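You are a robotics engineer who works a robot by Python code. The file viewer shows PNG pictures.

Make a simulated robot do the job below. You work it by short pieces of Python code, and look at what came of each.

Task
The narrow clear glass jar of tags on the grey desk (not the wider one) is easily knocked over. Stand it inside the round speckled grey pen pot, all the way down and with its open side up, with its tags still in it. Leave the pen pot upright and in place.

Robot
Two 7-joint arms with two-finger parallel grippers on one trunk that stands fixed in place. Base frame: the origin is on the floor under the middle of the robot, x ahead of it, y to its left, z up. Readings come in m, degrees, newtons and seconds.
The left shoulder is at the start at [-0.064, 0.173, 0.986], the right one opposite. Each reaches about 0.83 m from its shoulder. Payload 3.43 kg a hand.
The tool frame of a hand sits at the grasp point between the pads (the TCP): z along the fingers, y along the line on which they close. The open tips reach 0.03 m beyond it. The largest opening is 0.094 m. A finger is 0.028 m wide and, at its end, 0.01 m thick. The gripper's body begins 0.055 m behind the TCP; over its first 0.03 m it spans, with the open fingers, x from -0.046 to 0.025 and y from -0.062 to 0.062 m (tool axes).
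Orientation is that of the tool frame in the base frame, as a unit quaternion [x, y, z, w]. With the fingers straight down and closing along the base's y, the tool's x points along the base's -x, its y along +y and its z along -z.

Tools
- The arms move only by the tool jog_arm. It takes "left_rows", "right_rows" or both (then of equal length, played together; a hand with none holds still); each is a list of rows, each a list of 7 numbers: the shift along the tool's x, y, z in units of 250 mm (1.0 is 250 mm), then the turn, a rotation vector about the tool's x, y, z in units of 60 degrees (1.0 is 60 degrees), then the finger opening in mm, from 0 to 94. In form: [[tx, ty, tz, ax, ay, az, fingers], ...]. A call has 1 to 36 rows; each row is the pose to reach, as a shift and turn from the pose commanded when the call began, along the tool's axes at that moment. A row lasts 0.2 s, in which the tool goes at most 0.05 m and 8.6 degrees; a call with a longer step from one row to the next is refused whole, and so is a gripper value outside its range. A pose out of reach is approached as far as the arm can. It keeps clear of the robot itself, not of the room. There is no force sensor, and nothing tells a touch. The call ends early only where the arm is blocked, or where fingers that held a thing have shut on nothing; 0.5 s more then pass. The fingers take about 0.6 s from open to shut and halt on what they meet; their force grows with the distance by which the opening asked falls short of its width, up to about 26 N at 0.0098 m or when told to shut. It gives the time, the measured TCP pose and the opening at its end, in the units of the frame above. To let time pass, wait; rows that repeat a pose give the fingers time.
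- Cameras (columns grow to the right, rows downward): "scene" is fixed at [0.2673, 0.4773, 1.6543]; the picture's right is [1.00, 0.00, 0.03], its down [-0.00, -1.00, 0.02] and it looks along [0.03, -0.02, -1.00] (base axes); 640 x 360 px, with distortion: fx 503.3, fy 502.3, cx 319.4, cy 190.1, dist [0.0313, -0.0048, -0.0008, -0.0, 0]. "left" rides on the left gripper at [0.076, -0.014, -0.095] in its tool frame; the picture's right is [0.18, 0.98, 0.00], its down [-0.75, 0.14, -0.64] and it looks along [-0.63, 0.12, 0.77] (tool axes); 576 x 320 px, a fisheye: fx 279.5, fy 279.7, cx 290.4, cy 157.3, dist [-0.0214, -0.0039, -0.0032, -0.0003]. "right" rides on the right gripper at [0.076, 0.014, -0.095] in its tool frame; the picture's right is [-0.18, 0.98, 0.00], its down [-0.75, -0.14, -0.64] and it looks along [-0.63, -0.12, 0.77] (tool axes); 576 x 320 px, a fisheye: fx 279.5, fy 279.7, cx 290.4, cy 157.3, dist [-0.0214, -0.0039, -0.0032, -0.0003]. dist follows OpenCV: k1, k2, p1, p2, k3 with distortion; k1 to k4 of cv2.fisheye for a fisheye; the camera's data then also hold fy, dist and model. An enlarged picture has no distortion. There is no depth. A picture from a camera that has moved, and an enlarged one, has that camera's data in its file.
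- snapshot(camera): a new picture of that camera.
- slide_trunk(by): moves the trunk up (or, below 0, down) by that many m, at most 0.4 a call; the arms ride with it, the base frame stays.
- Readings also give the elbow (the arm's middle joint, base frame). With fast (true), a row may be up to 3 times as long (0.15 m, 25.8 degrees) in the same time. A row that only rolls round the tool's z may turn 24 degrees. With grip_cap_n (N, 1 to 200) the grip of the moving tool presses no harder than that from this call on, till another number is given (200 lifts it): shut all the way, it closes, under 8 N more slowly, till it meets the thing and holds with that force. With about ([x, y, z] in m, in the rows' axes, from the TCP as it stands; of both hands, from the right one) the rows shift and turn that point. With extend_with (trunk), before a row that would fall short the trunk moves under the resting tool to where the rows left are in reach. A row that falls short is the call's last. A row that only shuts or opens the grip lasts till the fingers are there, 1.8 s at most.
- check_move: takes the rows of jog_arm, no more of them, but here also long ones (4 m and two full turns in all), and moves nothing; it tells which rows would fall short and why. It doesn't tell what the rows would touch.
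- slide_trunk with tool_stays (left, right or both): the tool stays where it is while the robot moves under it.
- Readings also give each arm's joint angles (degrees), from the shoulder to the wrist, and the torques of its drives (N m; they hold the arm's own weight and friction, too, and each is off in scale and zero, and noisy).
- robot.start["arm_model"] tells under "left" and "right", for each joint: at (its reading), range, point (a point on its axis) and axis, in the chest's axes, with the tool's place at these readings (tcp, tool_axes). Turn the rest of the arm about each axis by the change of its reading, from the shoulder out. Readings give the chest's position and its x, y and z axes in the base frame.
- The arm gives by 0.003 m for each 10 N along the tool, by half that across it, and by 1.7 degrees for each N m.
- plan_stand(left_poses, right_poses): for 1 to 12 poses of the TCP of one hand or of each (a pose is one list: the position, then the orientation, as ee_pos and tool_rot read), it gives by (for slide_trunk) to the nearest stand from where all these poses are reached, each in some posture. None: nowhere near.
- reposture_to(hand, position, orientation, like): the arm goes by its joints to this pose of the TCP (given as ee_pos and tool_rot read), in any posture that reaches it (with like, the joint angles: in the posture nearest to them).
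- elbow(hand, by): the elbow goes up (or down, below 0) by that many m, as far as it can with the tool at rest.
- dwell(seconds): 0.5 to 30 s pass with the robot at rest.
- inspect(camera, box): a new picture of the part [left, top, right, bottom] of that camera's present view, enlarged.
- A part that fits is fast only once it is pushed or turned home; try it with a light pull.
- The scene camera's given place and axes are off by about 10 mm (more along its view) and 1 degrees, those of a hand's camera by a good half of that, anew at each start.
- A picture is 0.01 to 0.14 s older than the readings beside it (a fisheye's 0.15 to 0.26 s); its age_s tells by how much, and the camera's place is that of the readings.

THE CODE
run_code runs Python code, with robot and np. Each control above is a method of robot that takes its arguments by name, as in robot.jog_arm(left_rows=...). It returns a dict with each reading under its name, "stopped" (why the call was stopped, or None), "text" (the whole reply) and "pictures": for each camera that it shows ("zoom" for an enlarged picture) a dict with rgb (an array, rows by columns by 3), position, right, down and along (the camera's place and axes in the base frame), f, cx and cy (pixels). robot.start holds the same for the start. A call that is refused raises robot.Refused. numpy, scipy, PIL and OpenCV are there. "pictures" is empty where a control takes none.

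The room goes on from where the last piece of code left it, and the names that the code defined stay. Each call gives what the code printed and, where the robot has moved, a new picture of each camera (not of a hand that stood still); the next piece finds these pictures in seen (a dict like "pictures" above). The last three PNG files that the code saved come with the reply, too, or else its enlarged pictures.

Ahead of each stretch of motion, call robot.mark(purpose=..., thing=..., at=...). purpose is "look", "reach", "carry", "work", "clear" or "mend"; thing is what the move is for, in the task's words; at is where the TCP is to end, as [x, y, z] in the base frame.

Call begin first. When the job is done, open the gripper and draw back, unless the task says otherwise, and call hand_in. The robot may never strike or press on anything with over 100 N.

Request:
begin()

```text
The code runs in /workdir/runs/start0.
clock: 0.0
left_ee_pos: [0.2938, 0.3138, 1.0427]
left_tool_rot: [0.0, 1.0, 0.0, 0.0]
left_grip_width: 0.0937
left_joint angles: [11.3, -3.7, 6.5, 96.9, -19.1, 76.5, -3.5]
left_joint torques: [-2.16, -9.49, 2.52, -6.38, 0.06, 0.05, -0.06]
left_elbow: [-0.0037, 0.2804, 1.2853]
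right_ee_pos: [0.3581, 0.0572, 1.0066]
right_tool_rot: [0.0, 1.0, 0.0, 0.0]
right_grip_width: 0.094
right_joint angles: [-37.4, 32.4, 3.3, 76.3, -23.3, 78.5, 44.9]
right_joint torques: [-5.46, -11.42, 3.33, -3.27, -0.12, 0.18, -0.03]
right_elbow: [0.1406, -0.1411, 1.2411]
trunk travel left (down, up): [-0.264, 0.071]
chest position: [-0.0934, 0.0001, 0.9897]
chest axes: [[0.9879, 0.0, -0.155], [0.0, 1.0, 0.0], [0.155, 0.0, 0.9879]]
at 0 s; pictures: scene, right, left
```

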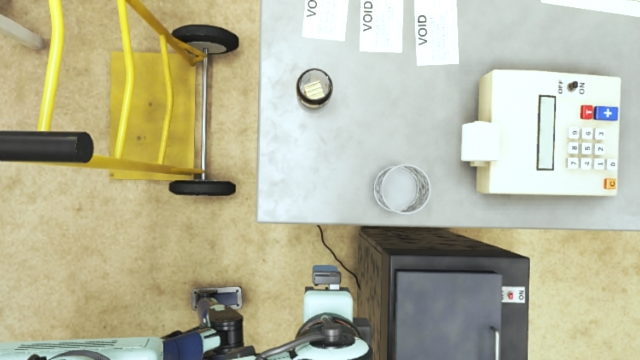

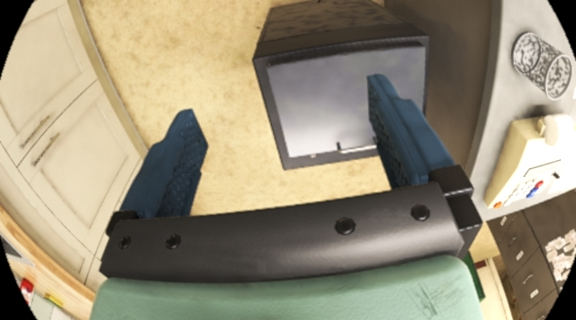

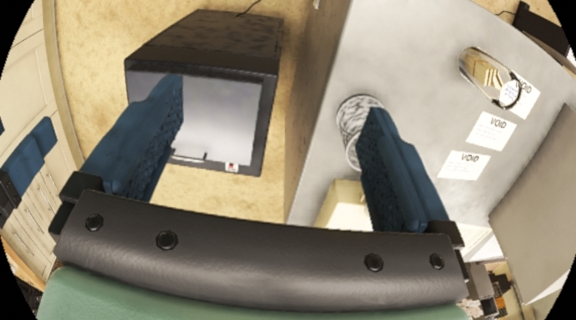

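```python
from PIL import Image
import cv2
S=robot.start
print(S.keys())
for k,p in S['pictures'].items():
    print(k,{a:b for a,b in p.items() if a!='rgb'})
print(S['arm_model'])
z1=robot.inspect(camera='scene',box=[274,55,354,125])
z2=robot.inspect(camera='scene',box=[360,150,444,225])
z3=robot.inspect(camera='left',box=[440,30,550,130])
```

```text
dict_keys(['stopped', 'text', 'clock', 'left_ee_pos', 'left_tool_rot', 'left_grip_width', 'left_joint angles', 'left_joint torques', 'left_elbow', 'right_ee_pos', 'right_tool_rot', 'right_grip_width', 'right_joint angles', 'right_joint torques', 'right_elbow', 'trunk travel left (down, up)', 'chest position', 'chest axes', 'pictures', 'arm_model'])
scene {'position': array([0.2673, 0.4773, 1.6543]), 'right': array([0.9994, 0.    , 0.0333]), 'down': array([-6.000e-04, -9.998e-01,  1.950e-02]), 'along': array([ 0.0333, -0.0195, -0.9993]), 'f': 503.3, 'cx': 319.4, 'cy': 190.1, 'fy': 502.3, 'dist': array([ 0.0313, -0.0048, -0.0008, -0.    ,  0.    ]), 'model': 'radial', 'age_s': 0.016}
right {'position': array([0.2824, 0.0708, 1.1016]), 'right': array([1.845e-01, 9.828e-01, 9.000e-04]), 'down': array([ 0.7523, -0.1418,  0.6433]), 'along': array([ 0.6324, -0.118 , -0.7656]), 'f': 279.5, 'cx': 290.4, 'cy': 157.3, 'fy': 279.7, 'dist': array([-0.0214, -0.0039, -0.0032, -0.0003]), 'model': 'fisheye', 'age_s': 0.199}
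left {'position': array([0.2168, 0.2982, 1.1377]), 'right': array([-1.846e-01,  9.828e-01, -5.000e-04]), 'down': array([0.7538, 0.1419, 0.6416]), 'along': array([ 0.6306,  0.1181, -0.767 ]), 'f': 279.5, 'cx': 290.4, 'cy': 157.3, 'fy': 279.7, 'dist': array([-0.0214, -0.0039, -0.0032, -0.0003]), 'model': 'fisheye', 'age_s': 0.182}
{'left': {'at': [11.27, -3.74, 6.53, 96.85, -19.08, 76.52, -3.5], 'range': [[-129.0, 129.0], [-84.0, 118.0], [-147.0, 147.0], [2.0, 147.0], [-164.0, 164.0], [-115.0, 115.0], [-172.0, 172.0]], 'point': [[0.03, 0.1192, -0.1485], [0.03, 0.1734, 0.0], [0.0238, 0.2054, 0.0911], [0.0447, 0.2834, 0.3048], [0.1414, 0.3011, 0.3305], [0.3428, 0.3131, 0.3143], [0.3536, 0.3131, 0.2452]], 'axis': [[0.0, 0.3429, 0.9394], [-0.1954, 0.9213, -0.3363], [0.064, -0.3302, -0.9418], [-0.0829, 0.9387, -0.3347], [-0.995, -0.0593, 0.0799], [-0.0603, 0.9981, -0.0095], [-0.1548, 0.0, 0.988]], 'slides': [False, False, False, False, False, False, False], 'tcp': [0.3745, 0.3131, 0.1118], 'tool_axes': [[-0.988, 0.0, -0.1548], [0.0, 1.0, 0.0], [0.1548, 0.0, -0.988]]}, 'right': {'at': [-37.39, 32.41, 3.34, 76.31, -23.3, 78.55, 44.86], 'range': [[-129.0, 129.0], [-84.0, 118.0], [-147.0, 147.0], [2.0, 147.0], [-164.0, 164.0], [-115.0, 115.0], [-172.0, 172.0]], 'point': [[0.03, -0.1192, -0.1485], [0.03, -0.1734, 0.0], [0.0712, -0.1719, 0.0875], [0.1898, -0.1431, 0.2806], [0.2675, -0.0826, 0.306], [0.4126, 0.0573, 0.2881], [0.4234, 0.0573, 0.219]], 'axis': [[0.0, 0.3429, -0.9394], [-0.6072, 0.7464, 0.2724], [0.4259, 0.0163, 0.9046], [-0.6452, 0.7064, 0.2911], [0.7171, 0.6914, -0.0884], [-0.6969, 0.7088, -0.1095], [0.1552, 0.0, -0.9879]], 'slides': [False, False, False, False, False, False, False], 'tcp': [0.4444, 0.0573, 0.0856], 'tool_axes': [[-0.9879, 0.0, -0.1552], [0.0, 1.0, 0.0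], [0.1552, 0.0, -0.9879]]}}
at 0 s; pictures: 002_zoom.png, 003_zoom.png, 004_zoom.png
```

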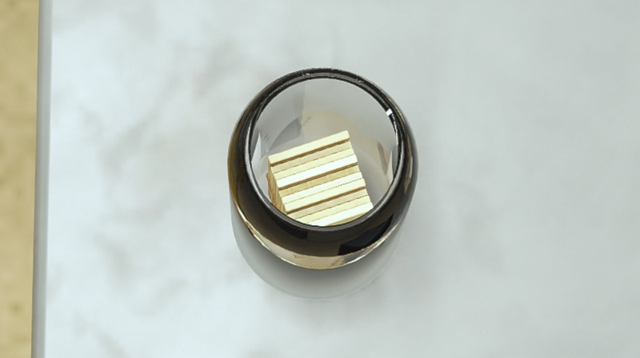

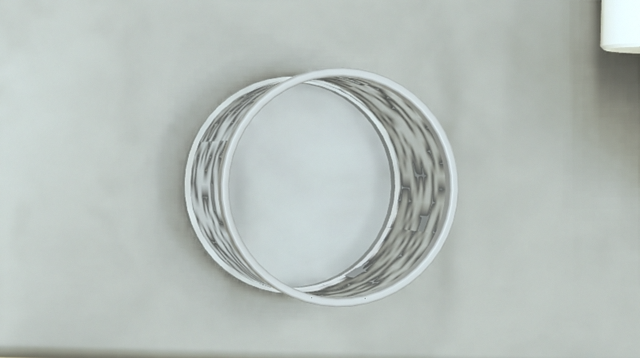

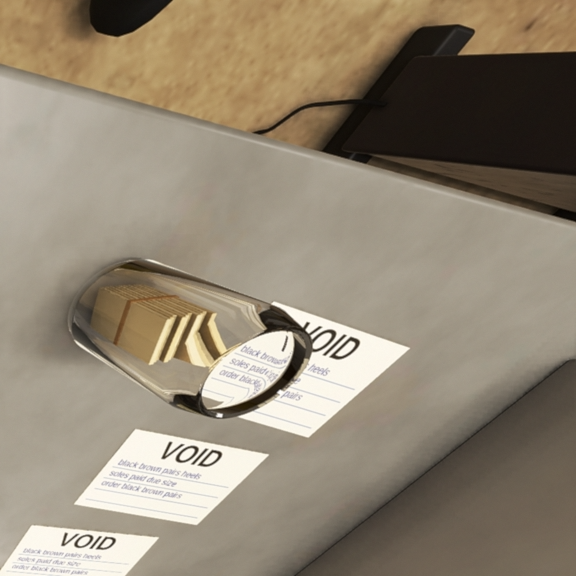

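```python
a=robot.inspect(camera='left',box=[400,0,576,170])
b=robot.inspect(camera='left',box=[400,150,576,320])
c=robot.inspect(camera='right',box=[460,0,576,130])
```

```text
at 0 s; pictures: 005_zoom.png, 006_zoom.png, 007_zoom.png
```

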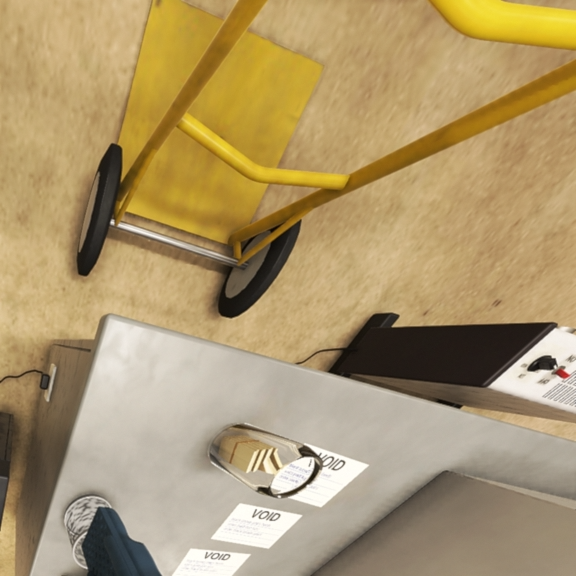

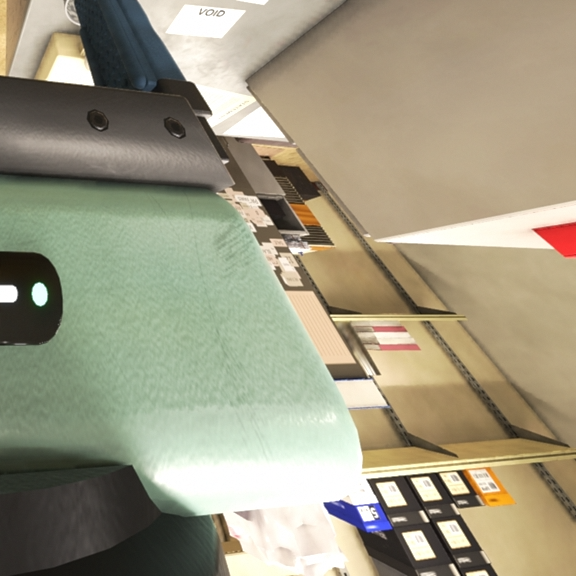

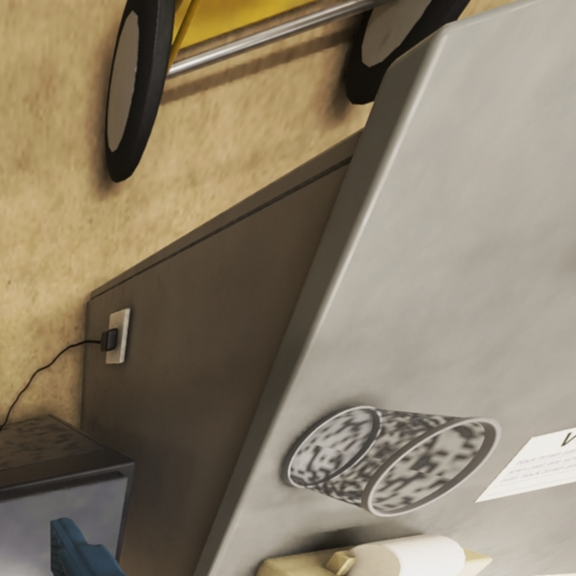

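```python
d=robot.inspect(camera='left',box=[440,200,576,320])
e=robot.inspect(camera='right',box=[470,160,576,320])
f=robot.inspect(camera='scene',box=[320,0,640,180])
```

```text
at 0 s; pictures: 008_zoom.png, 009_zoom.png, 010_zoom.png
```

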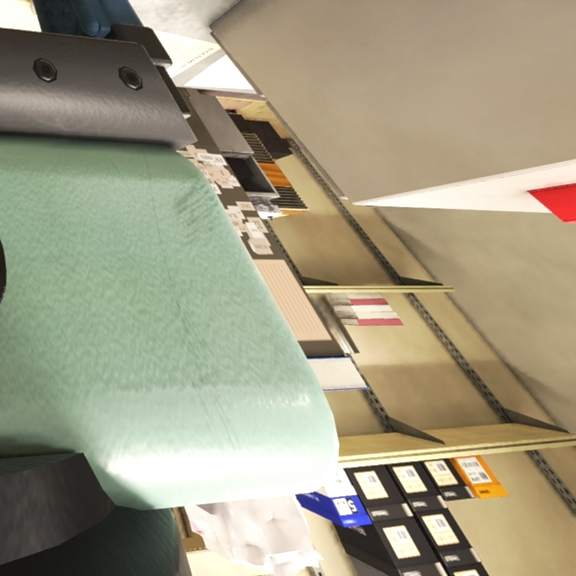

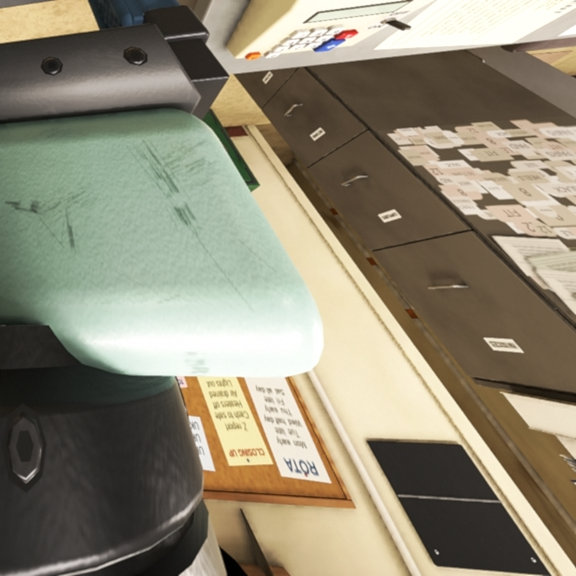

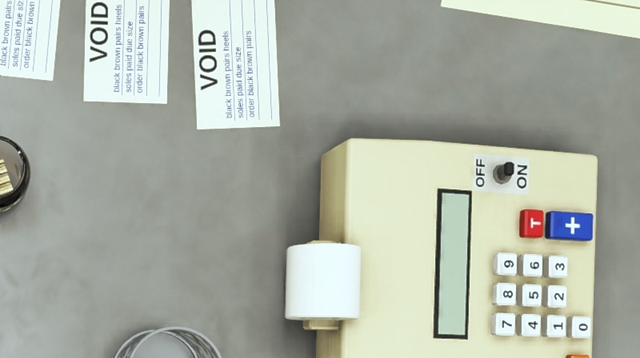

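```python
def ray(p,u,v):
    f=p['f']; fy=p.get('fy',f)
    if p.get('model')=='fisheye':
        K=np.array([[f,0,p['cx']],[0,fy,p['cy']],[0,0,1.]])
        x,y=cv2.fisheye.undistortPoints(np.array([[[u,v]]],float),K,np.array(p['dist'],float))[0,0]
    elif p.get('model')=='radial':
        K=np.array([[f,0,p['cx']],[0,fy,p['cy']],[0,0,1.]])
        x,y=cv2.undistortPoints(np.array([[[u,v]]],float),K,np.array(p['dist'],float))[0,0]
    else:
        x=(u-p['cx'])/f; y=(v-p['cy'])/fy
    d=x*np.array(p['right'])+y*np.array(p['down'])+np.array(p['along'])
    return np.array(p['position']),d/np.linalg.norm(d)
def proj(p,P):
    P=np.atleast_2d(P)-np.array(p['position'])
    c=np.stack([P@np.array(p['right']),P@np.array(p['down']),P@np.array(p['along'])],1)
    f=p['f']; fy=p.get('fy',f)
    K=np.array([[f,0,p['cx']],[0,fy,p['cy']],[0,0,1.]])
    if p.get('model')=='fisheye':
        r=np.hypot(c[:,0],c[:,1]); th=np.arctan2(r,c[:,2]); k=p['dist']
        td=th*(1+k[0]*th**2+k[1]*th**4+k[2]*th**6+k[3]*th**8)
        return np.stack([p['cx']+f*td*c[:,0]/r,p['cy']+fy*td*c[:,1]/r],1)
    if p.get('model')=='radial':
        return cv2.projectPoints(c,np.zeros(3),np.zeros(3),K,np.array(p['dist'],float))[0][:,0]
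    return np.stack([p['cx']+f*c[:,0]/c[:,2],p['cy']+fy*c[:,1]/c[:,2]],1)
def tri(rs):
    A=np.zeros((3,3));b=np.zeros(3)
    for o,d in rs:
        M=np.eye(3)-np.outer(d,d);A+=M;b+=M@o
    P=np.linalg.solve(A,b)
    return P,[float(np.linalg.norm(np.cross(P-o,d))) for o,d in rs]
def onz(r,z):
    o,d=r; return o+d*(z-o[2])/d[2]
Z1,Z2,Z3,ZA,ZC=[q['pictures']['zoom'] for q in (z1,z2,z3,a,c)]
for p in (Z1,Z2,Z3,ZA,ZC): print({k:v for k,v in p.items() if k!='rgb'},p['rgb'].shape)
sc=S['pictures']['scene']
print('jar top',tri([ray(Z1,323,148),ray(Z3,253,371)]))
print('pot top',tri([ray(Z2,340,187),ray(ZC,433,466)]))
print('pot bottom',tri([ray(Z2,292,185),ray(ZC,332,447)]))
print('desk corner',tri([ray(sc,257,221),ray(ZA,105,315),ray(ZC,443,28)]))
print('paper',tri([ray(sc,359.5,51),ray(Z3,135,430)]),tri([ray(sc,402,52),ray(Z3,75,505)]),tri([ray(sc,302,37),ray(Z3,273,302)]))
zp=robot.inspect(camera='right',box=[505,25,576,105])
zq=robot.inspect(camera='left',box=[325,85,415,175])
zr=robot.inspect(camera='left',box=[452,38,528,114])
```

```text
{'position': array([0.2673, 0.4773, 1.6543]), 'right': array([0.9994, 0.    , 0.0333]), 'down': array([-6.000e-04, -9.998e-01,  1.950e-02]), 'along': array([ 0.0333, -0.0195, -0.9993]), 'f': 2583.3, 'cx': 347.7, 'cy': 692.7, 'age_s': 0.016} (358, 640, 3)
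{'position': array([0.2673, 0.4773, 1.6543]), 'right': array([0.9994, 0.    , 0.0333]), 'down': array([-6.000e-04, -9.998e-01,  1.950e-02]), 'along': array([ 0.0333, -0.0195, -0.9993]), 'f': 2401.9, 'cx': -73.6, 'cy': 191.5, 'age_s': 0.016} (358, 640, 3)
{'position': array([0.2168, 0.2982, 1.1377]), 'right': array([-1.846e-01,  9.828e-01, -5.000e-04]), 'down': array([0.7538, 0.1419, 0.6416]), 'along': array([ 0.6306,  0.1181, -0.767 ]), 'f': 549.5, 'cx': -329.8, 'cy': 539.9, 'age_s': 0.182} (576, 576, 3)
{'position': array([0.2168, 0.2982, 1.1377]), 'right': array([-1.846e-01,  9.828e-01, -5.000e-04]), 'down': array([0.7538, 0.1419, 0.6416]), 'along': array([ 0.6306,  0.1181, -0.767 ]), 'f': 259.1, 'cx': 20.2, 'cy': 555.5, 'age_s': 0.182} (576, 576, 3)
{'position': array([0.2824, 0.0708, 1.1016]), 'right': array([1.845e-01, 9.828e-01, 9.000e-04]), 'down': array([ 0.7523, -0.1418,  0.6433]), 'along': array([ 0.6324, -0.118 , -0.7656]), 'f': 283.6, 'cx': -32.3, 'cy': 608.0, 'age_s': 0.199} (576, 576, 3)
jar top (array([0.28203162, 0.63168852, 0.84883353]), [0.004507591382028103, 0.004507591382028166])
pot top (array([0.4304199 , 0.46419429, 0.82909681]), [0.00746313062689549, 0.00746313062689555])
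pot bottom (array([0.43103945, 0.46309564, 0.73994652]), [0.006773235583382324, 0.00677323558338268])
desk corner (array([0.17850817, 0.39749549, 0.72488459]), [0.006661537284028229, 0.005925242180211197, 0.004306793954168974])
paper (array([0.36740322, 0.71467175, 0.73158611]), [0.003998640878232819, 0.003998640878232831]) (array([0.44461169, 0.71350024, 0.73335329]), [0.004524830078839887, 0.004524830078839891]) (array([0.26138209, 0.73856677, 0.73130638]), [0.005084569203909009, 0.005084569203908943])
at 0 s; pictures: 011_zoom.png, 012_zoom.png, 013_zoom.png
```

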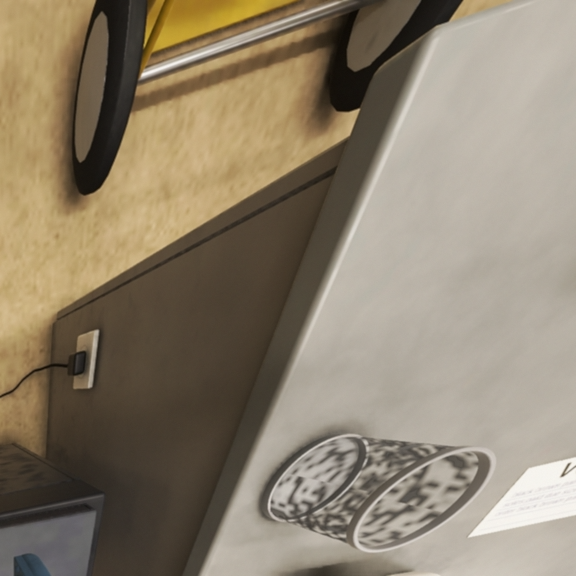

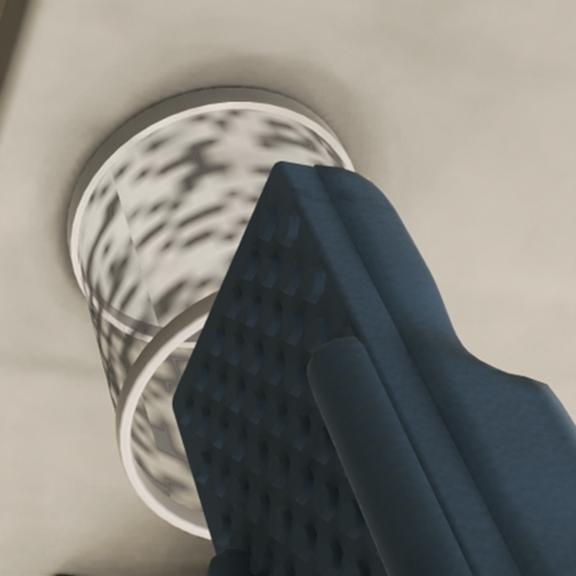

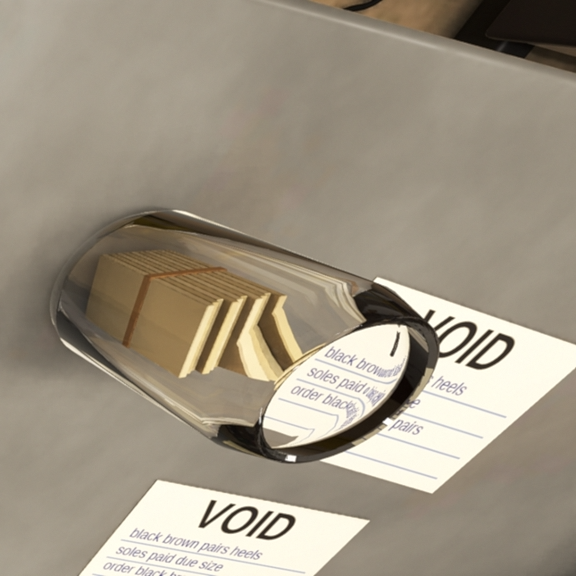

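```python
ZP,ZQ,ZR=[q['pictures']['zoom'] for q in (zp,zq,zr)]
def zoom(cam,box): return robot.inspect(camera=cam,box=box)['pictures']['zoom']
SP=zoom('scene',[290,0,470,100])
LP=zoom('left',[430,70,545,185])
SH=zoom('scene',[0,0,320,230])
```

```text
at 0 s; pictures: 014_zoom.png, 015_zoom.png, 016_zoom.png
```

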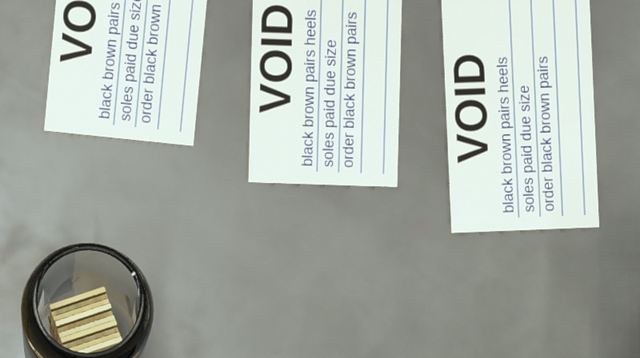

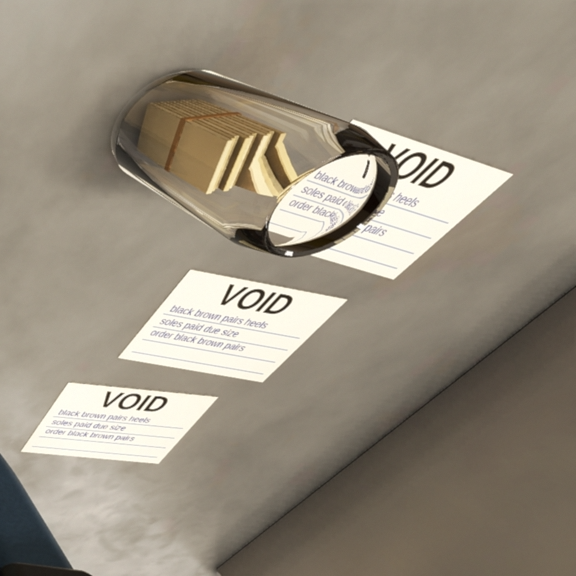

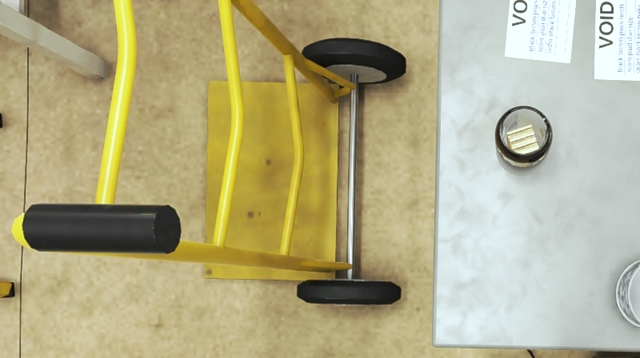

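```python
SS=zoom('scene',[340,215,560,360])
LS=zoom('left',[115,0,305,190])
RS=zoom('right',[245,0,435,190])
```

```text
at 0 s; pictures: 017_zoom.png, 018_zoom.png, 019_zoom.png
```

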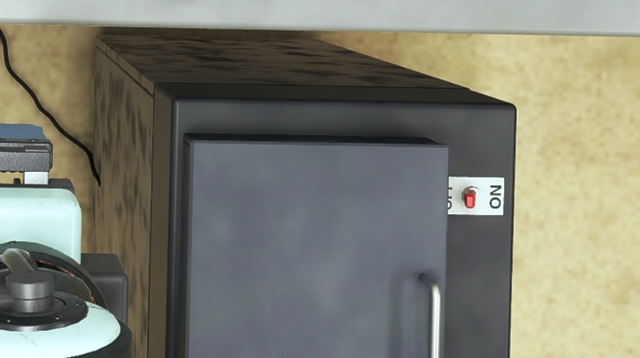

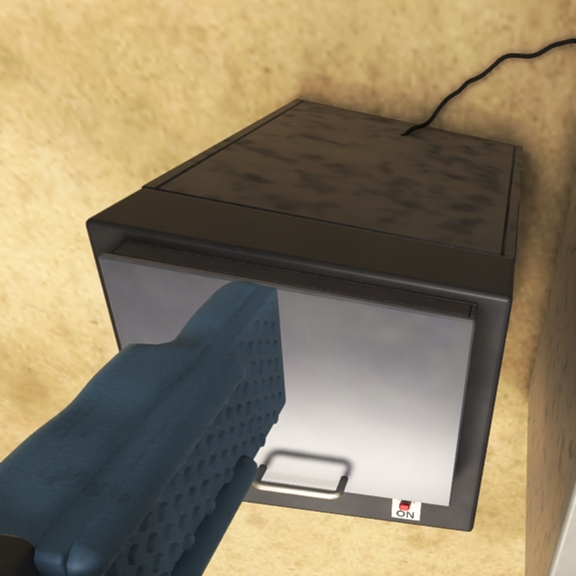

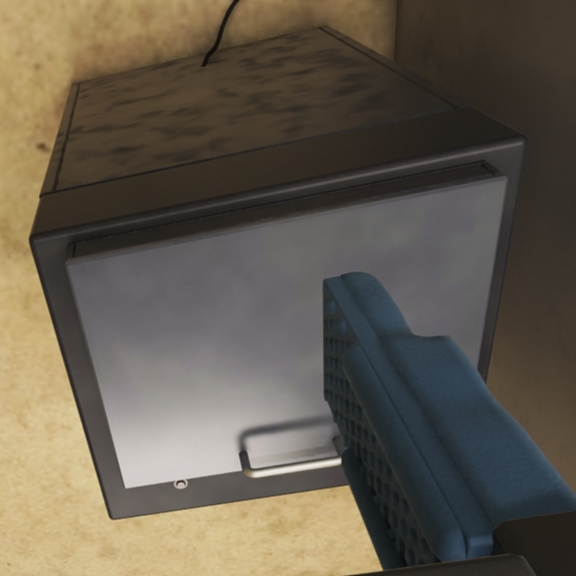

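```python
from scipy.spatial.transform import Rotation as Rot
from scipy.optimize import least_squares
def corr(p,c):
    # c: offsets in the camera's own axes (3 shift, 3 rotvec)
    q=dict(p); M=np.stack([p['right'],p['down'],p['along']],1)
    q['position']=np.array(p['position'])+M@c[:3]
    M2=M@Rot.from_rotvec(c[3:]).as_matrix()
    q['right'],q['down'],q['along']=M2.T
    return q
obs={
 'p1a':[('s',SP,44,130.5),('l',LP,352,120)],
 'p2a':[('s',SP,248,182),('l',LP,190,269.5)],
 'p2b':[('s',SP,397,187),('l',LP,118,357.5)],
 'p3a':[('s',SP,451,233),('l',LP,67,382.5),('r',ZP,528,467)],
 'p3b':[('s',SP,599,227),('l',LP,20.5,452),('r',ZP,469,536)],
 'dc':[('s',SH,435,345),('l',ZA,106,316),('r',ZP,437,28)],
 'door1':[('s',SS,192,142),('l',LS,473,319),('r',RS,506,178)],
 'door2':[('s',SS,448,145),('l',LS,449,505)],
 'door3':[('l',LS,99,260),('r',RS,68,265)],
 'safe1':[('s',SS,174,99),('l',LS,511,297),('r',RS,524,140)],
 'safe2':[('s',SS,515,105),('l',LS,472,530)],
 'safe3':[('l',LS,87,221),('r',RS,31,237)],
}
names=list(obs)
P0=np.array([tri([ray(p,u,v) for _,p,u,v in obs[n]])[0] for n in names])
sig={'s':np.array([.007,.007,.012,*[np.radians(.7)]*3]),'l':np.array([.004]*3+[np.radians(.4)]*3),'r':np.array([.004]*3+[np.radians(.4)]*3)}
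def unpack(x): return {'s':x[:6],'l':x[6:12],'r':x[12:18]},x[18],x[19:].reshape(-1,3)
def res(x):
    C,zd,P=unpack(x); r=[]
    for k in C: r+=list(C[k]/sig[k])
    for n,Q in zip(names,P):
        for k,p,u,v in obs[n]:
            r+=list((proj(corr(p,C[k]),Q)[0]-[u,v])/(1.0 if n[0]=='p' else 2.5))
        if n[0]=='p': r.append((Q[2]-zd)/.0003)
        if n=='dc': r.append((Q[2]-zd+.001)/.001)
    return np.array(r)
sol=least_squares(res,np.r_[np.zeros(18),.73,P0.ravel()],x_scale=.01)
C,zd,P=unpack(sol.x); cov=np.linalg.inv(sol.jac.T@sol.jac)
np.set_printoptions(precision=4,suppress=True)
print(sol.cost,zd,np.sqrt(cov[18,18]))
for k in C: print(k,C[k][:3],np.degrees(C[k][3:]))
for n,Q in zip(names,P): print(n,Q)
print(np.sqrt(np.diag(cov))[19:22])
cs=lambda p:corr(p,C['s']); cl=lambda p:corr(p,C['l']); cr=lambda p:corr(p,C['r'])
print('jar top',tri([ray(cs(Z1),323,148),ray(cl(ZR),345,388)]))
print('pot top',tri([ray(cs(Z2),340,187),ray(cr(ZC),433,466)]))
print('pot bottom',tri([ray(cs(Z2),292,185),ray(cr(ZC),332,447)]))
print('partition',onz(ray(cl(LP),217,568),zd),onz(ray(cl(LP),575,291),zd),onz(ray(cl(ZA),446,471),zd))
for nm,p,box in (('j1',Z1,(210,50,440,300)),('j2',ZR,(30,180,460,480))):
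    im=Image.fromarray(p['rgb']).crop(box); s=4 if nm=='j1' else 3
    im.resize((im.width*s,im.height*s),Image.BICUBIC).save(nm+'.png')
```

```text
7.304725862614157 0.7410932941553008 0.007796523133970459
s [-0.0024  0.0027  0.0048] [-0.2374 -0.3165 -1.1997]
l [ 0.003  -0.0004  0.0019] [ 0.0919 -0.07   -0.1977]
r [-0.0021  0.0021 -0.0012] [ 0.1446 -0.0586  0.6082]
p1a [0.2542 0.727  0.7411]
p2a [0.3574 0.7041 0.7411]
p2b [0.4328 0.7038 0.7411]
p3a [0.4612 0.6811 0.741 ]
p3b [0.5361 0.6866 0.7412]
dc [0.1797 0.393  0.7402]
door1 [0.4541 0.2877 0.642 ]
door2 [0.6661 0.288  0.6408]
door3 [ 0.4512 -0.0014  0.6551]
safe1 [0.4467 0.3165 0.599 ]
safe2 [0.7396 0.3163 0.5987]
safe3 [ 0.4407 -0.029   0.6138]
[0.0039 0.0096 0.0078]
jar top (array([0.2754, 0.622 , 0.8572]), [0.0006950620280847517, 0.0006950620280848134])
pot top (array([0.4271, 0.4599, 0.8351]), [0.0016481157077354468, 0.00164811570773545])
pot bottom (array([0.4272, 0.4585, 0.7476]), [0.0009093313282547227, 0.0009093313282545316])
partition [0.6485 0.972  0.7411] [0.3219 0.9775 0.7411] [0.2481 0.9778 0.7411]
at 0 s; pictures: j1.png, j2.png
```

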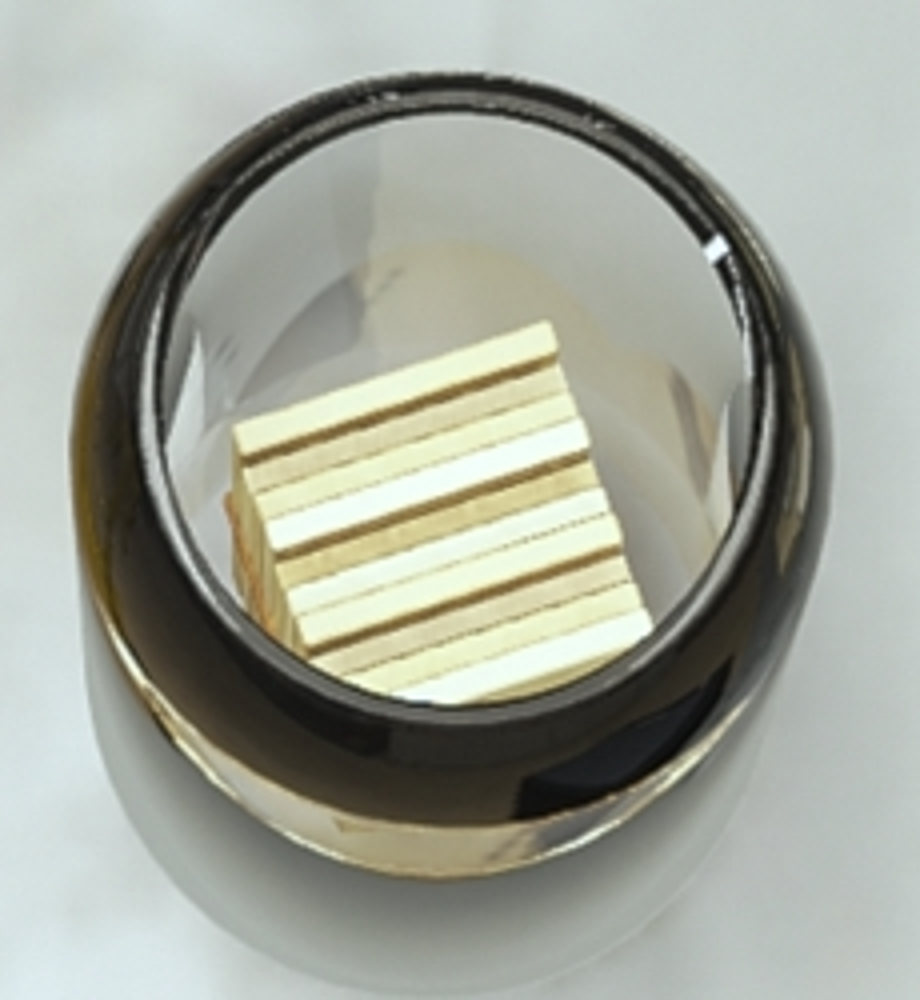

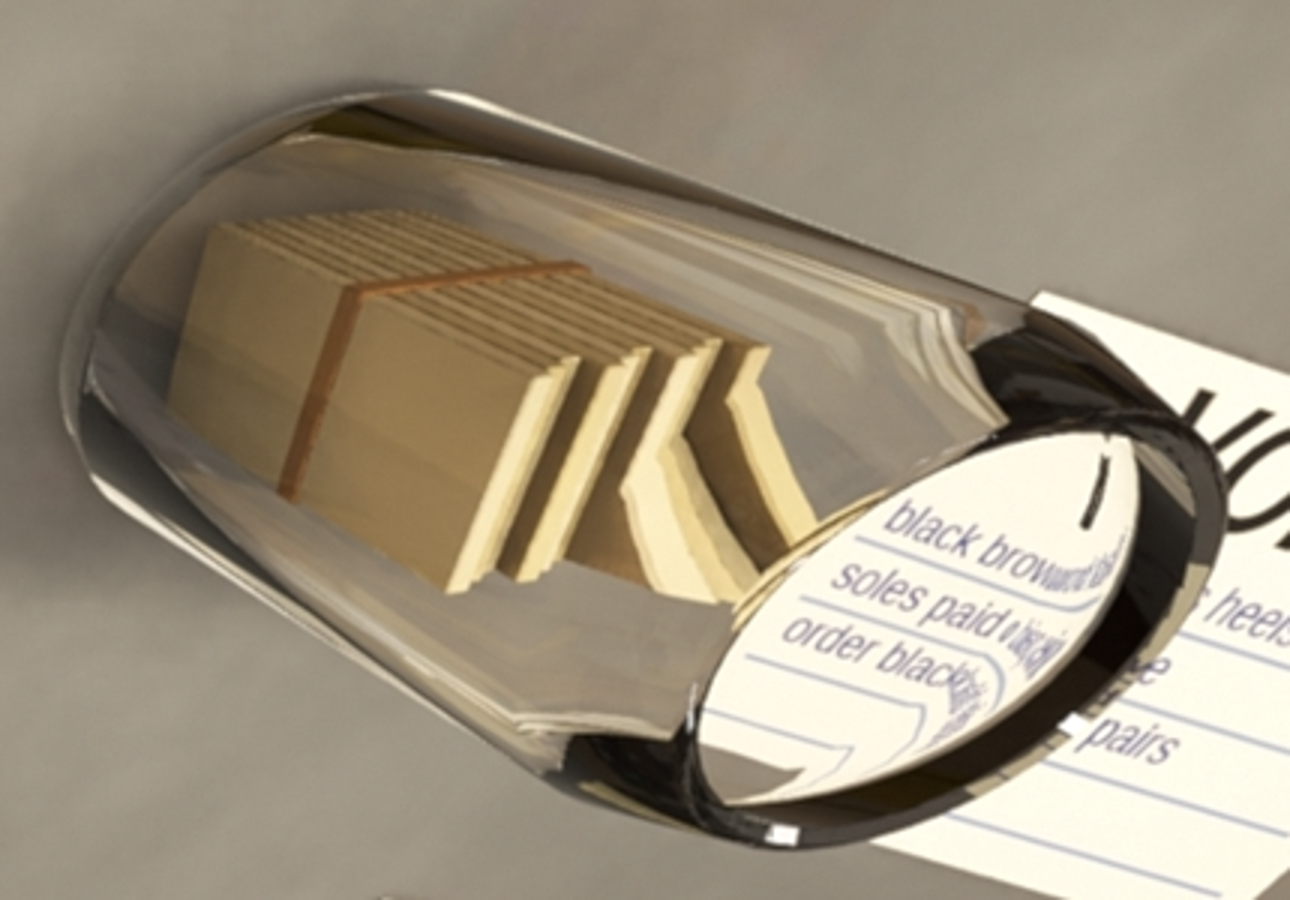

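```python
def res2(x):
    C,zd,P=unpack(x); D=dict(zip(names,P)); r=list(res(x))
    for a_,b_ in (('door1','door2'),('door1','door3'),('safe1','safe2'),('safe1','safe3')): r.append((D[a_][2]-D[b_][2])/.001)
    return np.array(r)
sol=least_squares(res2,sol.x,x_scale=.01)
C,zd,P=unpack(sol.x); cov=np.linalg.inv(sol.jac.T@sol.jac)
print(sol.cost,zd,np.sqrt(cov[18,18]))
for k in C: print(k,C[k][:3],np.degrees(C[k][3:]))
JT,e_=tri([ray(cs(Z1),323.5,150),ray(cl(ZR),347,388)]);print('jar top',JT,e_)
print('pot top',tri([ray(cs(Z2),340,187),ray(cr(ZC),433,466)]))
print('pot bottom',tri([ray(cs(Z2),292,185),ray(cr(ZC),332,447)]))
def circ(c,r,z,n=90):
    t=np.linspace(0,2*np.pi,n); return np.stack([c[0]+r*np.cos(t),c[1]+r*np.sin(t),np.full(n,z)],1)
# silhouette rays: closest approach to the vertical axis
def rz(p,u,v,c):
    o,d=ray(p,u,v); t=((c[:2]-o[:2])@d[:2])/(d[:2]@d[:2]); Q=o+t*d
    return round(np.linalg.norm(Q[:2]-c[:2]),4),round(Q[2]-zd,4)
for pts in ([(460,93),(600,143),(800,222),(1030,306),(1090,340),(1180,415)],[(95,492),(300,630),(540,777),(640,815),(730,843)]):
    print([rz(cl(ZR),30+(u+.5)/3-.5,180+(v+.5)/3-.5,JT) for u,v in pts])
def overlay(p,curves,name,s=2,box=None):
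    im=cv2.resize(p['rgb'],None,fx=s,fy=s,interpolation=cv2.INTER_CUBIC).copy()
    cols=[(255,0,0),(0,200,0),(0,0,255),(255,0,255),(0,220,220),(255,140,0)]
    for i,c in enumerate(curves):
        q=(proj(p,c)+.5)*s-.5
        cv2.polylines(im,[np.round(q*16).astype(np.int32)],False,cols[i%6],1,cv2.LINE_AA,4)
    im=Image.fromarray(im)
    if box: im=im.crop([b*s for b in box])
    im.save(name)
cv_=[circ(JT,.0255,JT[2]),circ(JT,.0305,JT[2]-.02),circ(JT,.0305,zd+.005)]
overlay(cl(ZR),cv_,'j2.png',3,(30,180,460,480)); overlay(cs(Z1),cv_,'j1.png',4,(210,50,440,300))
```

```text
8.79108093064744 0.7409323976808887 0.007792917578851322
s [-0.0019  0.0025  0.0044] [-0.1205 -0.3215 -1.2099]
l [ 0.003  -0.0015  0.0034] [ 0.008   0.1431 -0.0365]
r [-0.0022  0.0031 -0.0028] [ 0.1242 -0.087   0.5821]
jar top [0.2757 0.6233 0.8574] [0.000948917791914354, 0.000948917791914306]
pot top (array([0.4275, 0.4618, 0.8352]), [0.0016276424991362557, 0.0016276424991361386])
pot bottom (array([0.4277, 0.4606, 0.747 ]), [0.0008880077202396293, 0.0008880077202395935])
[(np.float64(0.0292), np.float64(0.0024)), (np.float64(0.0294), np.float64(0.0289)), (np.float64(0.0289), np.float64(0.0626)), (np.float64(0.0291), np.float64(0.095)), (np.float64(0.0282), np.float64(0.1036)), (np.float64(0.025), np.float64(0.1178))]
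[(np.float64(0.0309), np.float64(-0.0007)), (np.float64(0.0314), np.float64(0.0495)), (np.float64(0.0306), np.float64(0.0953)), (np.float64(0.0284), np.float64(0.1091)), (np.float64(0.0261), np.float64(0.12))]
at 0 s; pictures: j2.png, j1.png
```

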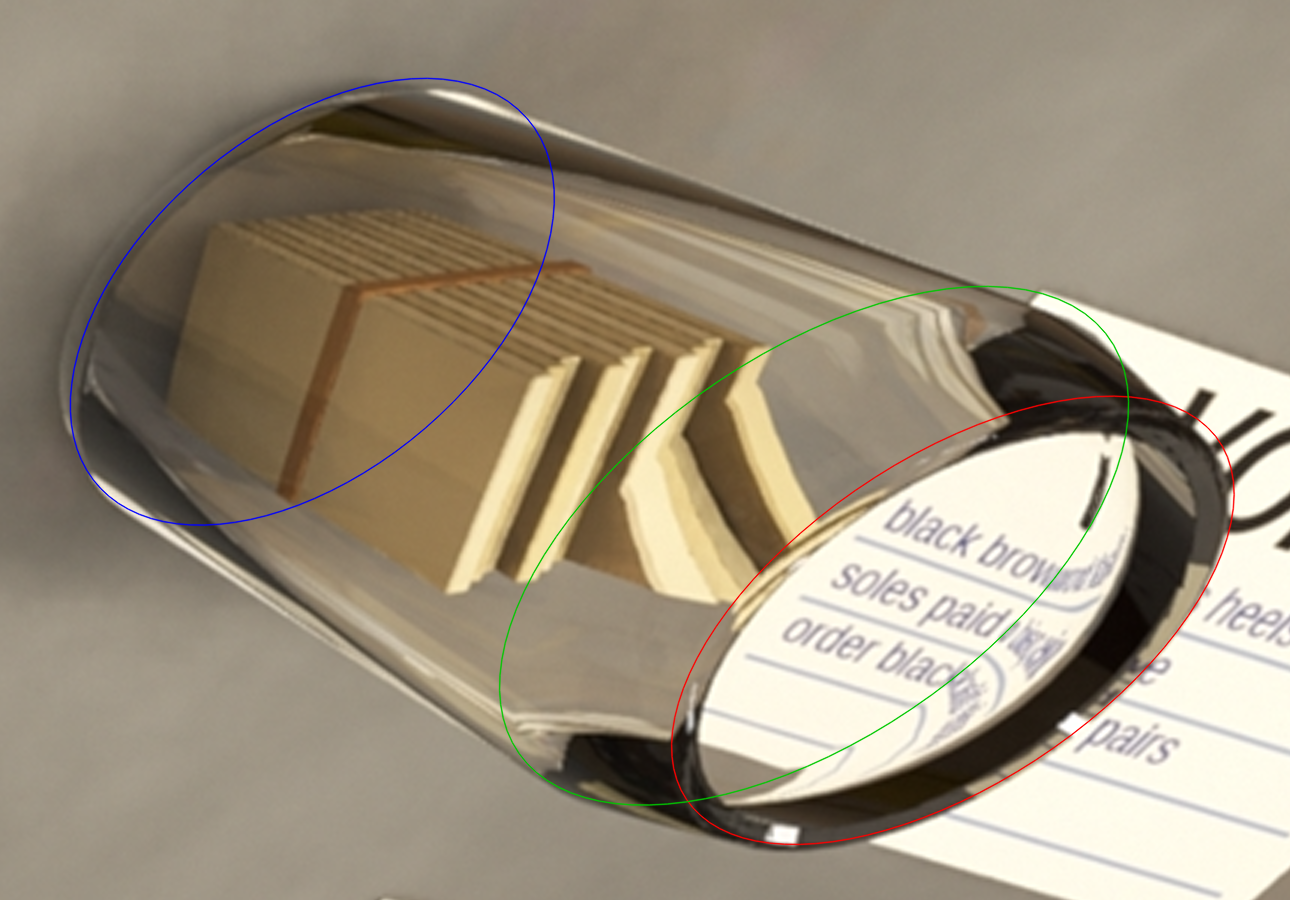

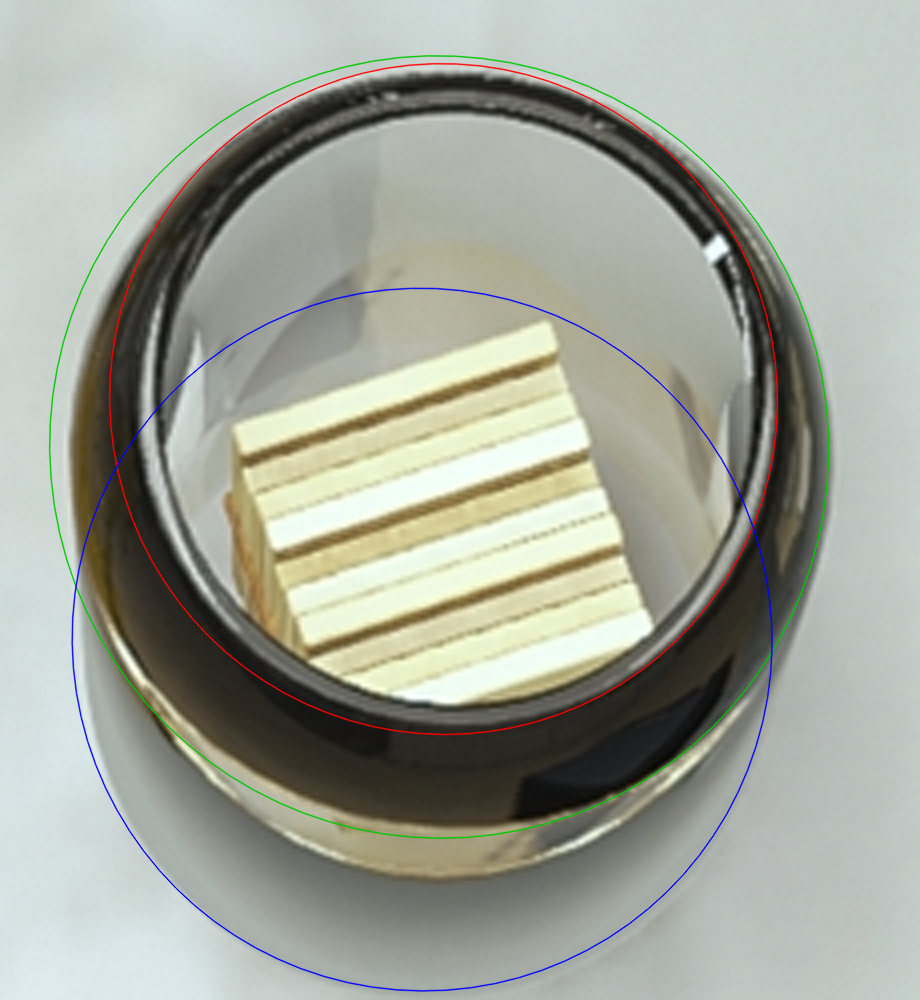

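```python
A1=tri([ray(cs(SH),285,258),ray(cl(ZA),176,116)]);A0=tri([ray(cs(SH),349,266),ray(cl(ZA),118,221)])
print(A1,A0, tri([ray(cs(SH),288,52),ray(cl(ZA),352,181)]))
def ony(r,y):
    o,d=r; return o+d*(y-o[1])/d[1]
yy=A1[0][1]
b0=ony(ray(cl(ZA),130,180),yy); b1=ony(ray(cl(ZA),252,2),yy); print(b0,b1)
top=tri([(b0,(b1-b0)/np.linalg.norm(b1-b0)),ray(cs(SH),25,229)]);print(top)
print('handle end',onz(ray(cs(SH),178,229),top[0][2]),onz(ray(cs(SH),178,229),top[0][2]+.05))
cmd={'p':np.array(S['left_ee_pos']),'R':Rot.from_quat(S['left_tool_rot'])}
def rows_for(pts,grips):
    Ri=cmd['R'].inv()
    return [[*(Ri.apply(np.array(q)-cmd['p'])/.25),0,0,0,float(g)] for q,g in zip(pts,grips)]
def ease(n):
    t=np.arange(1,n+1)/n; return t*t*(3-2*t)
def line(to,n): return [cmd['p']+(np.array(to)-cmd['p'])*s for s in ease(n)]
def go(pts,grips,**k):
    if np.isscalar(grips): grips=[grips]*len(pts)
    r=robot.jog_arm(left_rows=[[float(v) for v in w] for w in rows_for(pts,grips)],**k)
    cmd['p']=np.array(pts[-1],float)
    print(r['stopped'],'cmd',cmd['p'],{k:r[k] for k in r if k.startswith('left') or k=='clock'})
    return r
pts=[(.285,.47,.985),(.276,.623,.92),(.276,.623,.865),(.276,.623,.99),(.428,.461,.99),(.428,.461,.868)]
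print(robot.check_move(left_rows=[[float(v) for v in w] for w in rows_for(pts,[94]*6)])['text'])
L0=S['pictures']['left']
FZ=zoom('left',[130,50,250,170]); FZ2=zoom('left',[330,85,420,175])
```

```text
(array([-0.104 ,  0.5001,  0.3496]), [0.000545327499819752, 0.0005453274998198612]) (array([-0.0403,  0.4921,  0.1433]), [0.0007057848520811278, 0.0007057848520810901]) (array([-0.0976,  0.8301,  0.3707]), [0.00012940404722625054, 0.00012940404722621159])
[-0.1087  0.5001  0.113 ] [-0.1109  0.5001  0.5228]
(array([-0.1135,  0.5027,  1.025 ]), [0.002574358148169042, 0.0025743581481690978])
handle end [0.0047 0.508  1.025 ] [0.0255 0.5053 1.075 ]
every row is in reach
at 0 s; pictures: scene, 021_zoom.png, 022_zoom.png
```

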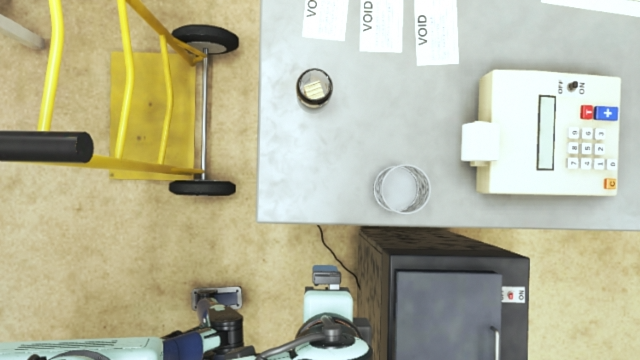

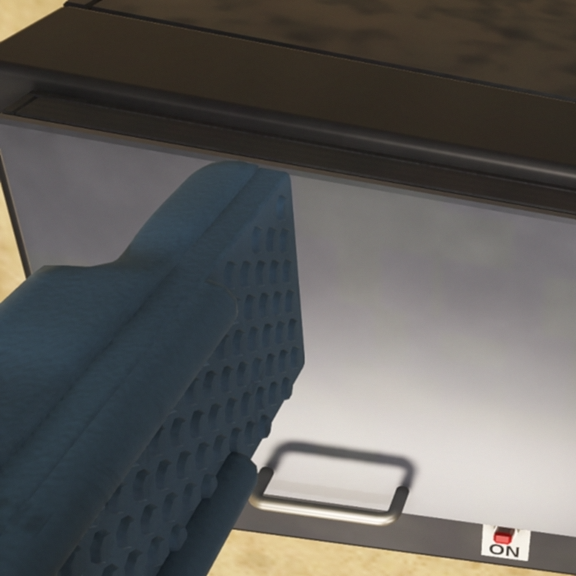

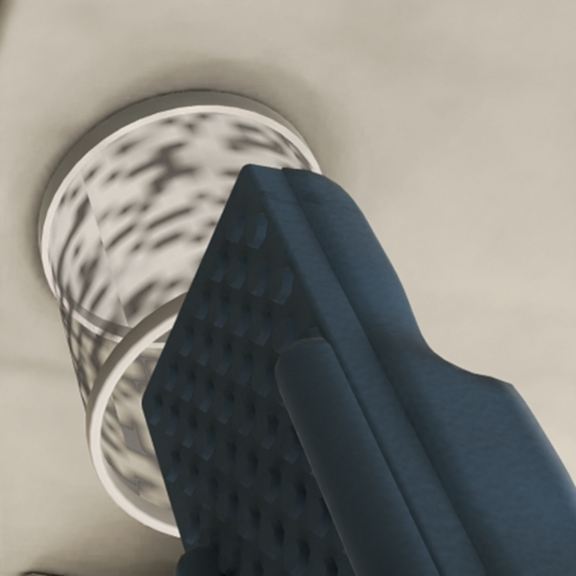

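```python
robot.mark(purpose='reach',thing='narrow clear glass jar of tags',at=[.276,.623,.867])
r1=go(line((.285,.47,.985),7),94)
L1=robot.snapshot(camera='left')['pictures']['left']
def box_at(p,P,h):
    u,v=proj(p,P)[0]; return [int(max(0,u-h)),int(max(0,v-h)),int(min(p['rgb'].shape[1],u+h)),int(min(p['rgb'].shape[0],v+h))]
L1pot=zoom('left',box_at(L1,[.428,.461,.795],62))
L1jar=zoom('left',box_at(L1,[.276,.623,.81],52))
L1pap=zoom('left',box_at(L1,[.39,.75,.74],75))
```

```text
None cmd [0.285 0.47  0.985] {'clock': 1.9, 'left_ee_pos': [0.2851, 0.4676, 0.9859], 'left_tool_rot': [0.0, 1.0, -0.001, 0.0], 'left_grip_width': 0.0937, 'left_joint angles': [24.3, 5.7, -7.6, 86.4, -11.8, 69.9, -31.0], 'left_joint torques': [-1.7, -12.15, 1.55, -6.87, 0.07, 0.01, -0.1], 'left_elbow': [0.0374, 0.3136, 1.2581], "left joints allow a turn about the tool's z of": [140.0, -200.0]}
at 2 s; pictures: scene, left, 026_zoom.png, 027_zoom.png, 028_zoom.png
```

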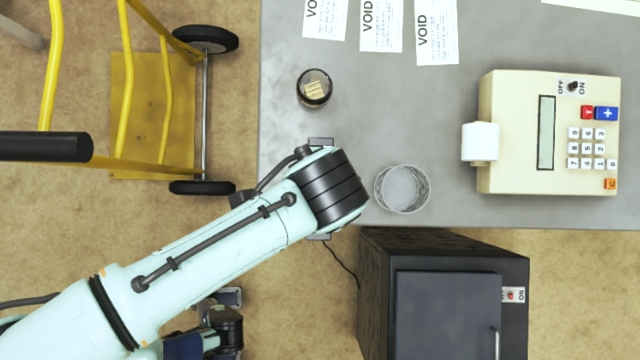

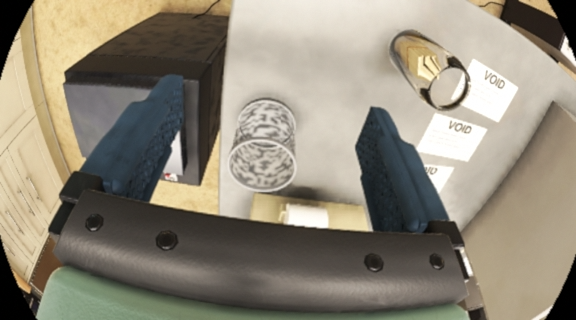

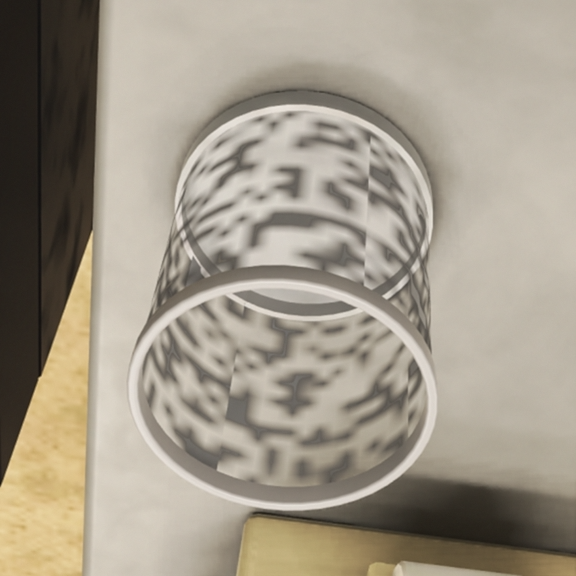

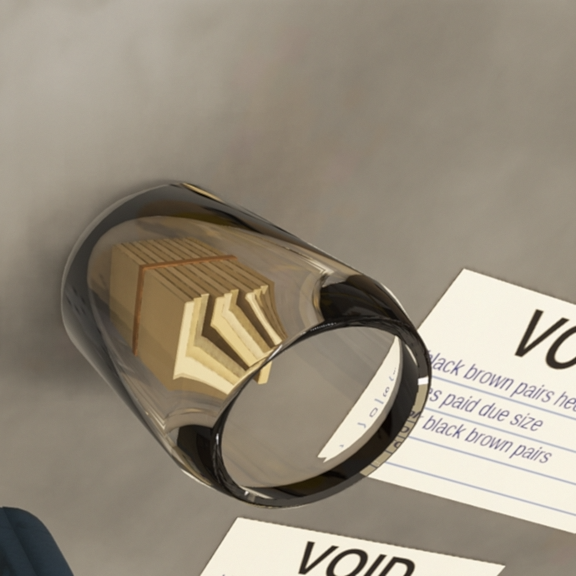

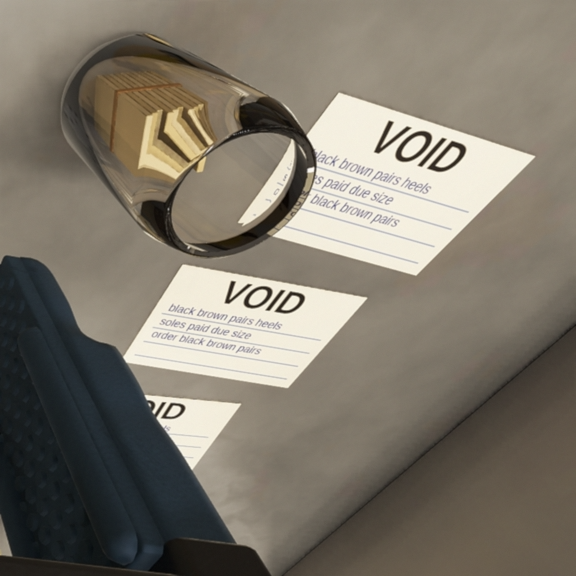

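```python
print(L1['position'],L1pot['position'],L1jar['position'],L1['along'],L1['right'])
# nominal camera in the tool frame
Rt=Rot.from_quat([0,1,0,0]).as_matrix()
def in_tool(p):
    q=dict(p); q['position']=np.array([.076,-.014,-.095])
    for k in('right','down','along'): q[k]=Rt.T@((np.array(L0[k])+np.array(L1[k]))/2)
    return q
fing=[(FZ,290,173,(.014,-.047,.03)),(FZ,304,364,(-.014,-.047,.03)),(FZ2,245,163,(.014,.047,.03)),(FZ2,141,402,(-.014,.047,.03))]
for p,u,v,Q in fing: print(proj(in_tool(p),Q),(u,v),onz(ray(in_tool(p),u,v),.03),onz(ray(cl(in_tool(p)),u,v),.03))
```

```text
[0.2083 0.4536 1.0812] [0.2083 0.4536 1.0812] [0.2083 0.4536 1.0812] [ 0.6323  0.1168 -0.7659] [-0.1828  0.9831 -0.0011]
[[379.9348 199.8632]] (290, 173) [ 0.0155 -0.0578  0.03  ] [ 0.0168 -0.0531  0.03  ]
[[385.2263 383.9871]] (304, 364) [-0.0127 -0.0581  0.03  ] [-0.0106 -0.0533  0.03  ]
[[307.1274 186.0748]] (245, 163) [0.0152 0.0405 0.03  ] [0.0166 0.0424 0.03  ]
[[199.1588 419.3764]] (141, 402) [-0.0129  0.0403  0.03  ] [-0.0107  0.0423  0.03  ]
at 2 s; pictures: none, as the robot has not moved
```

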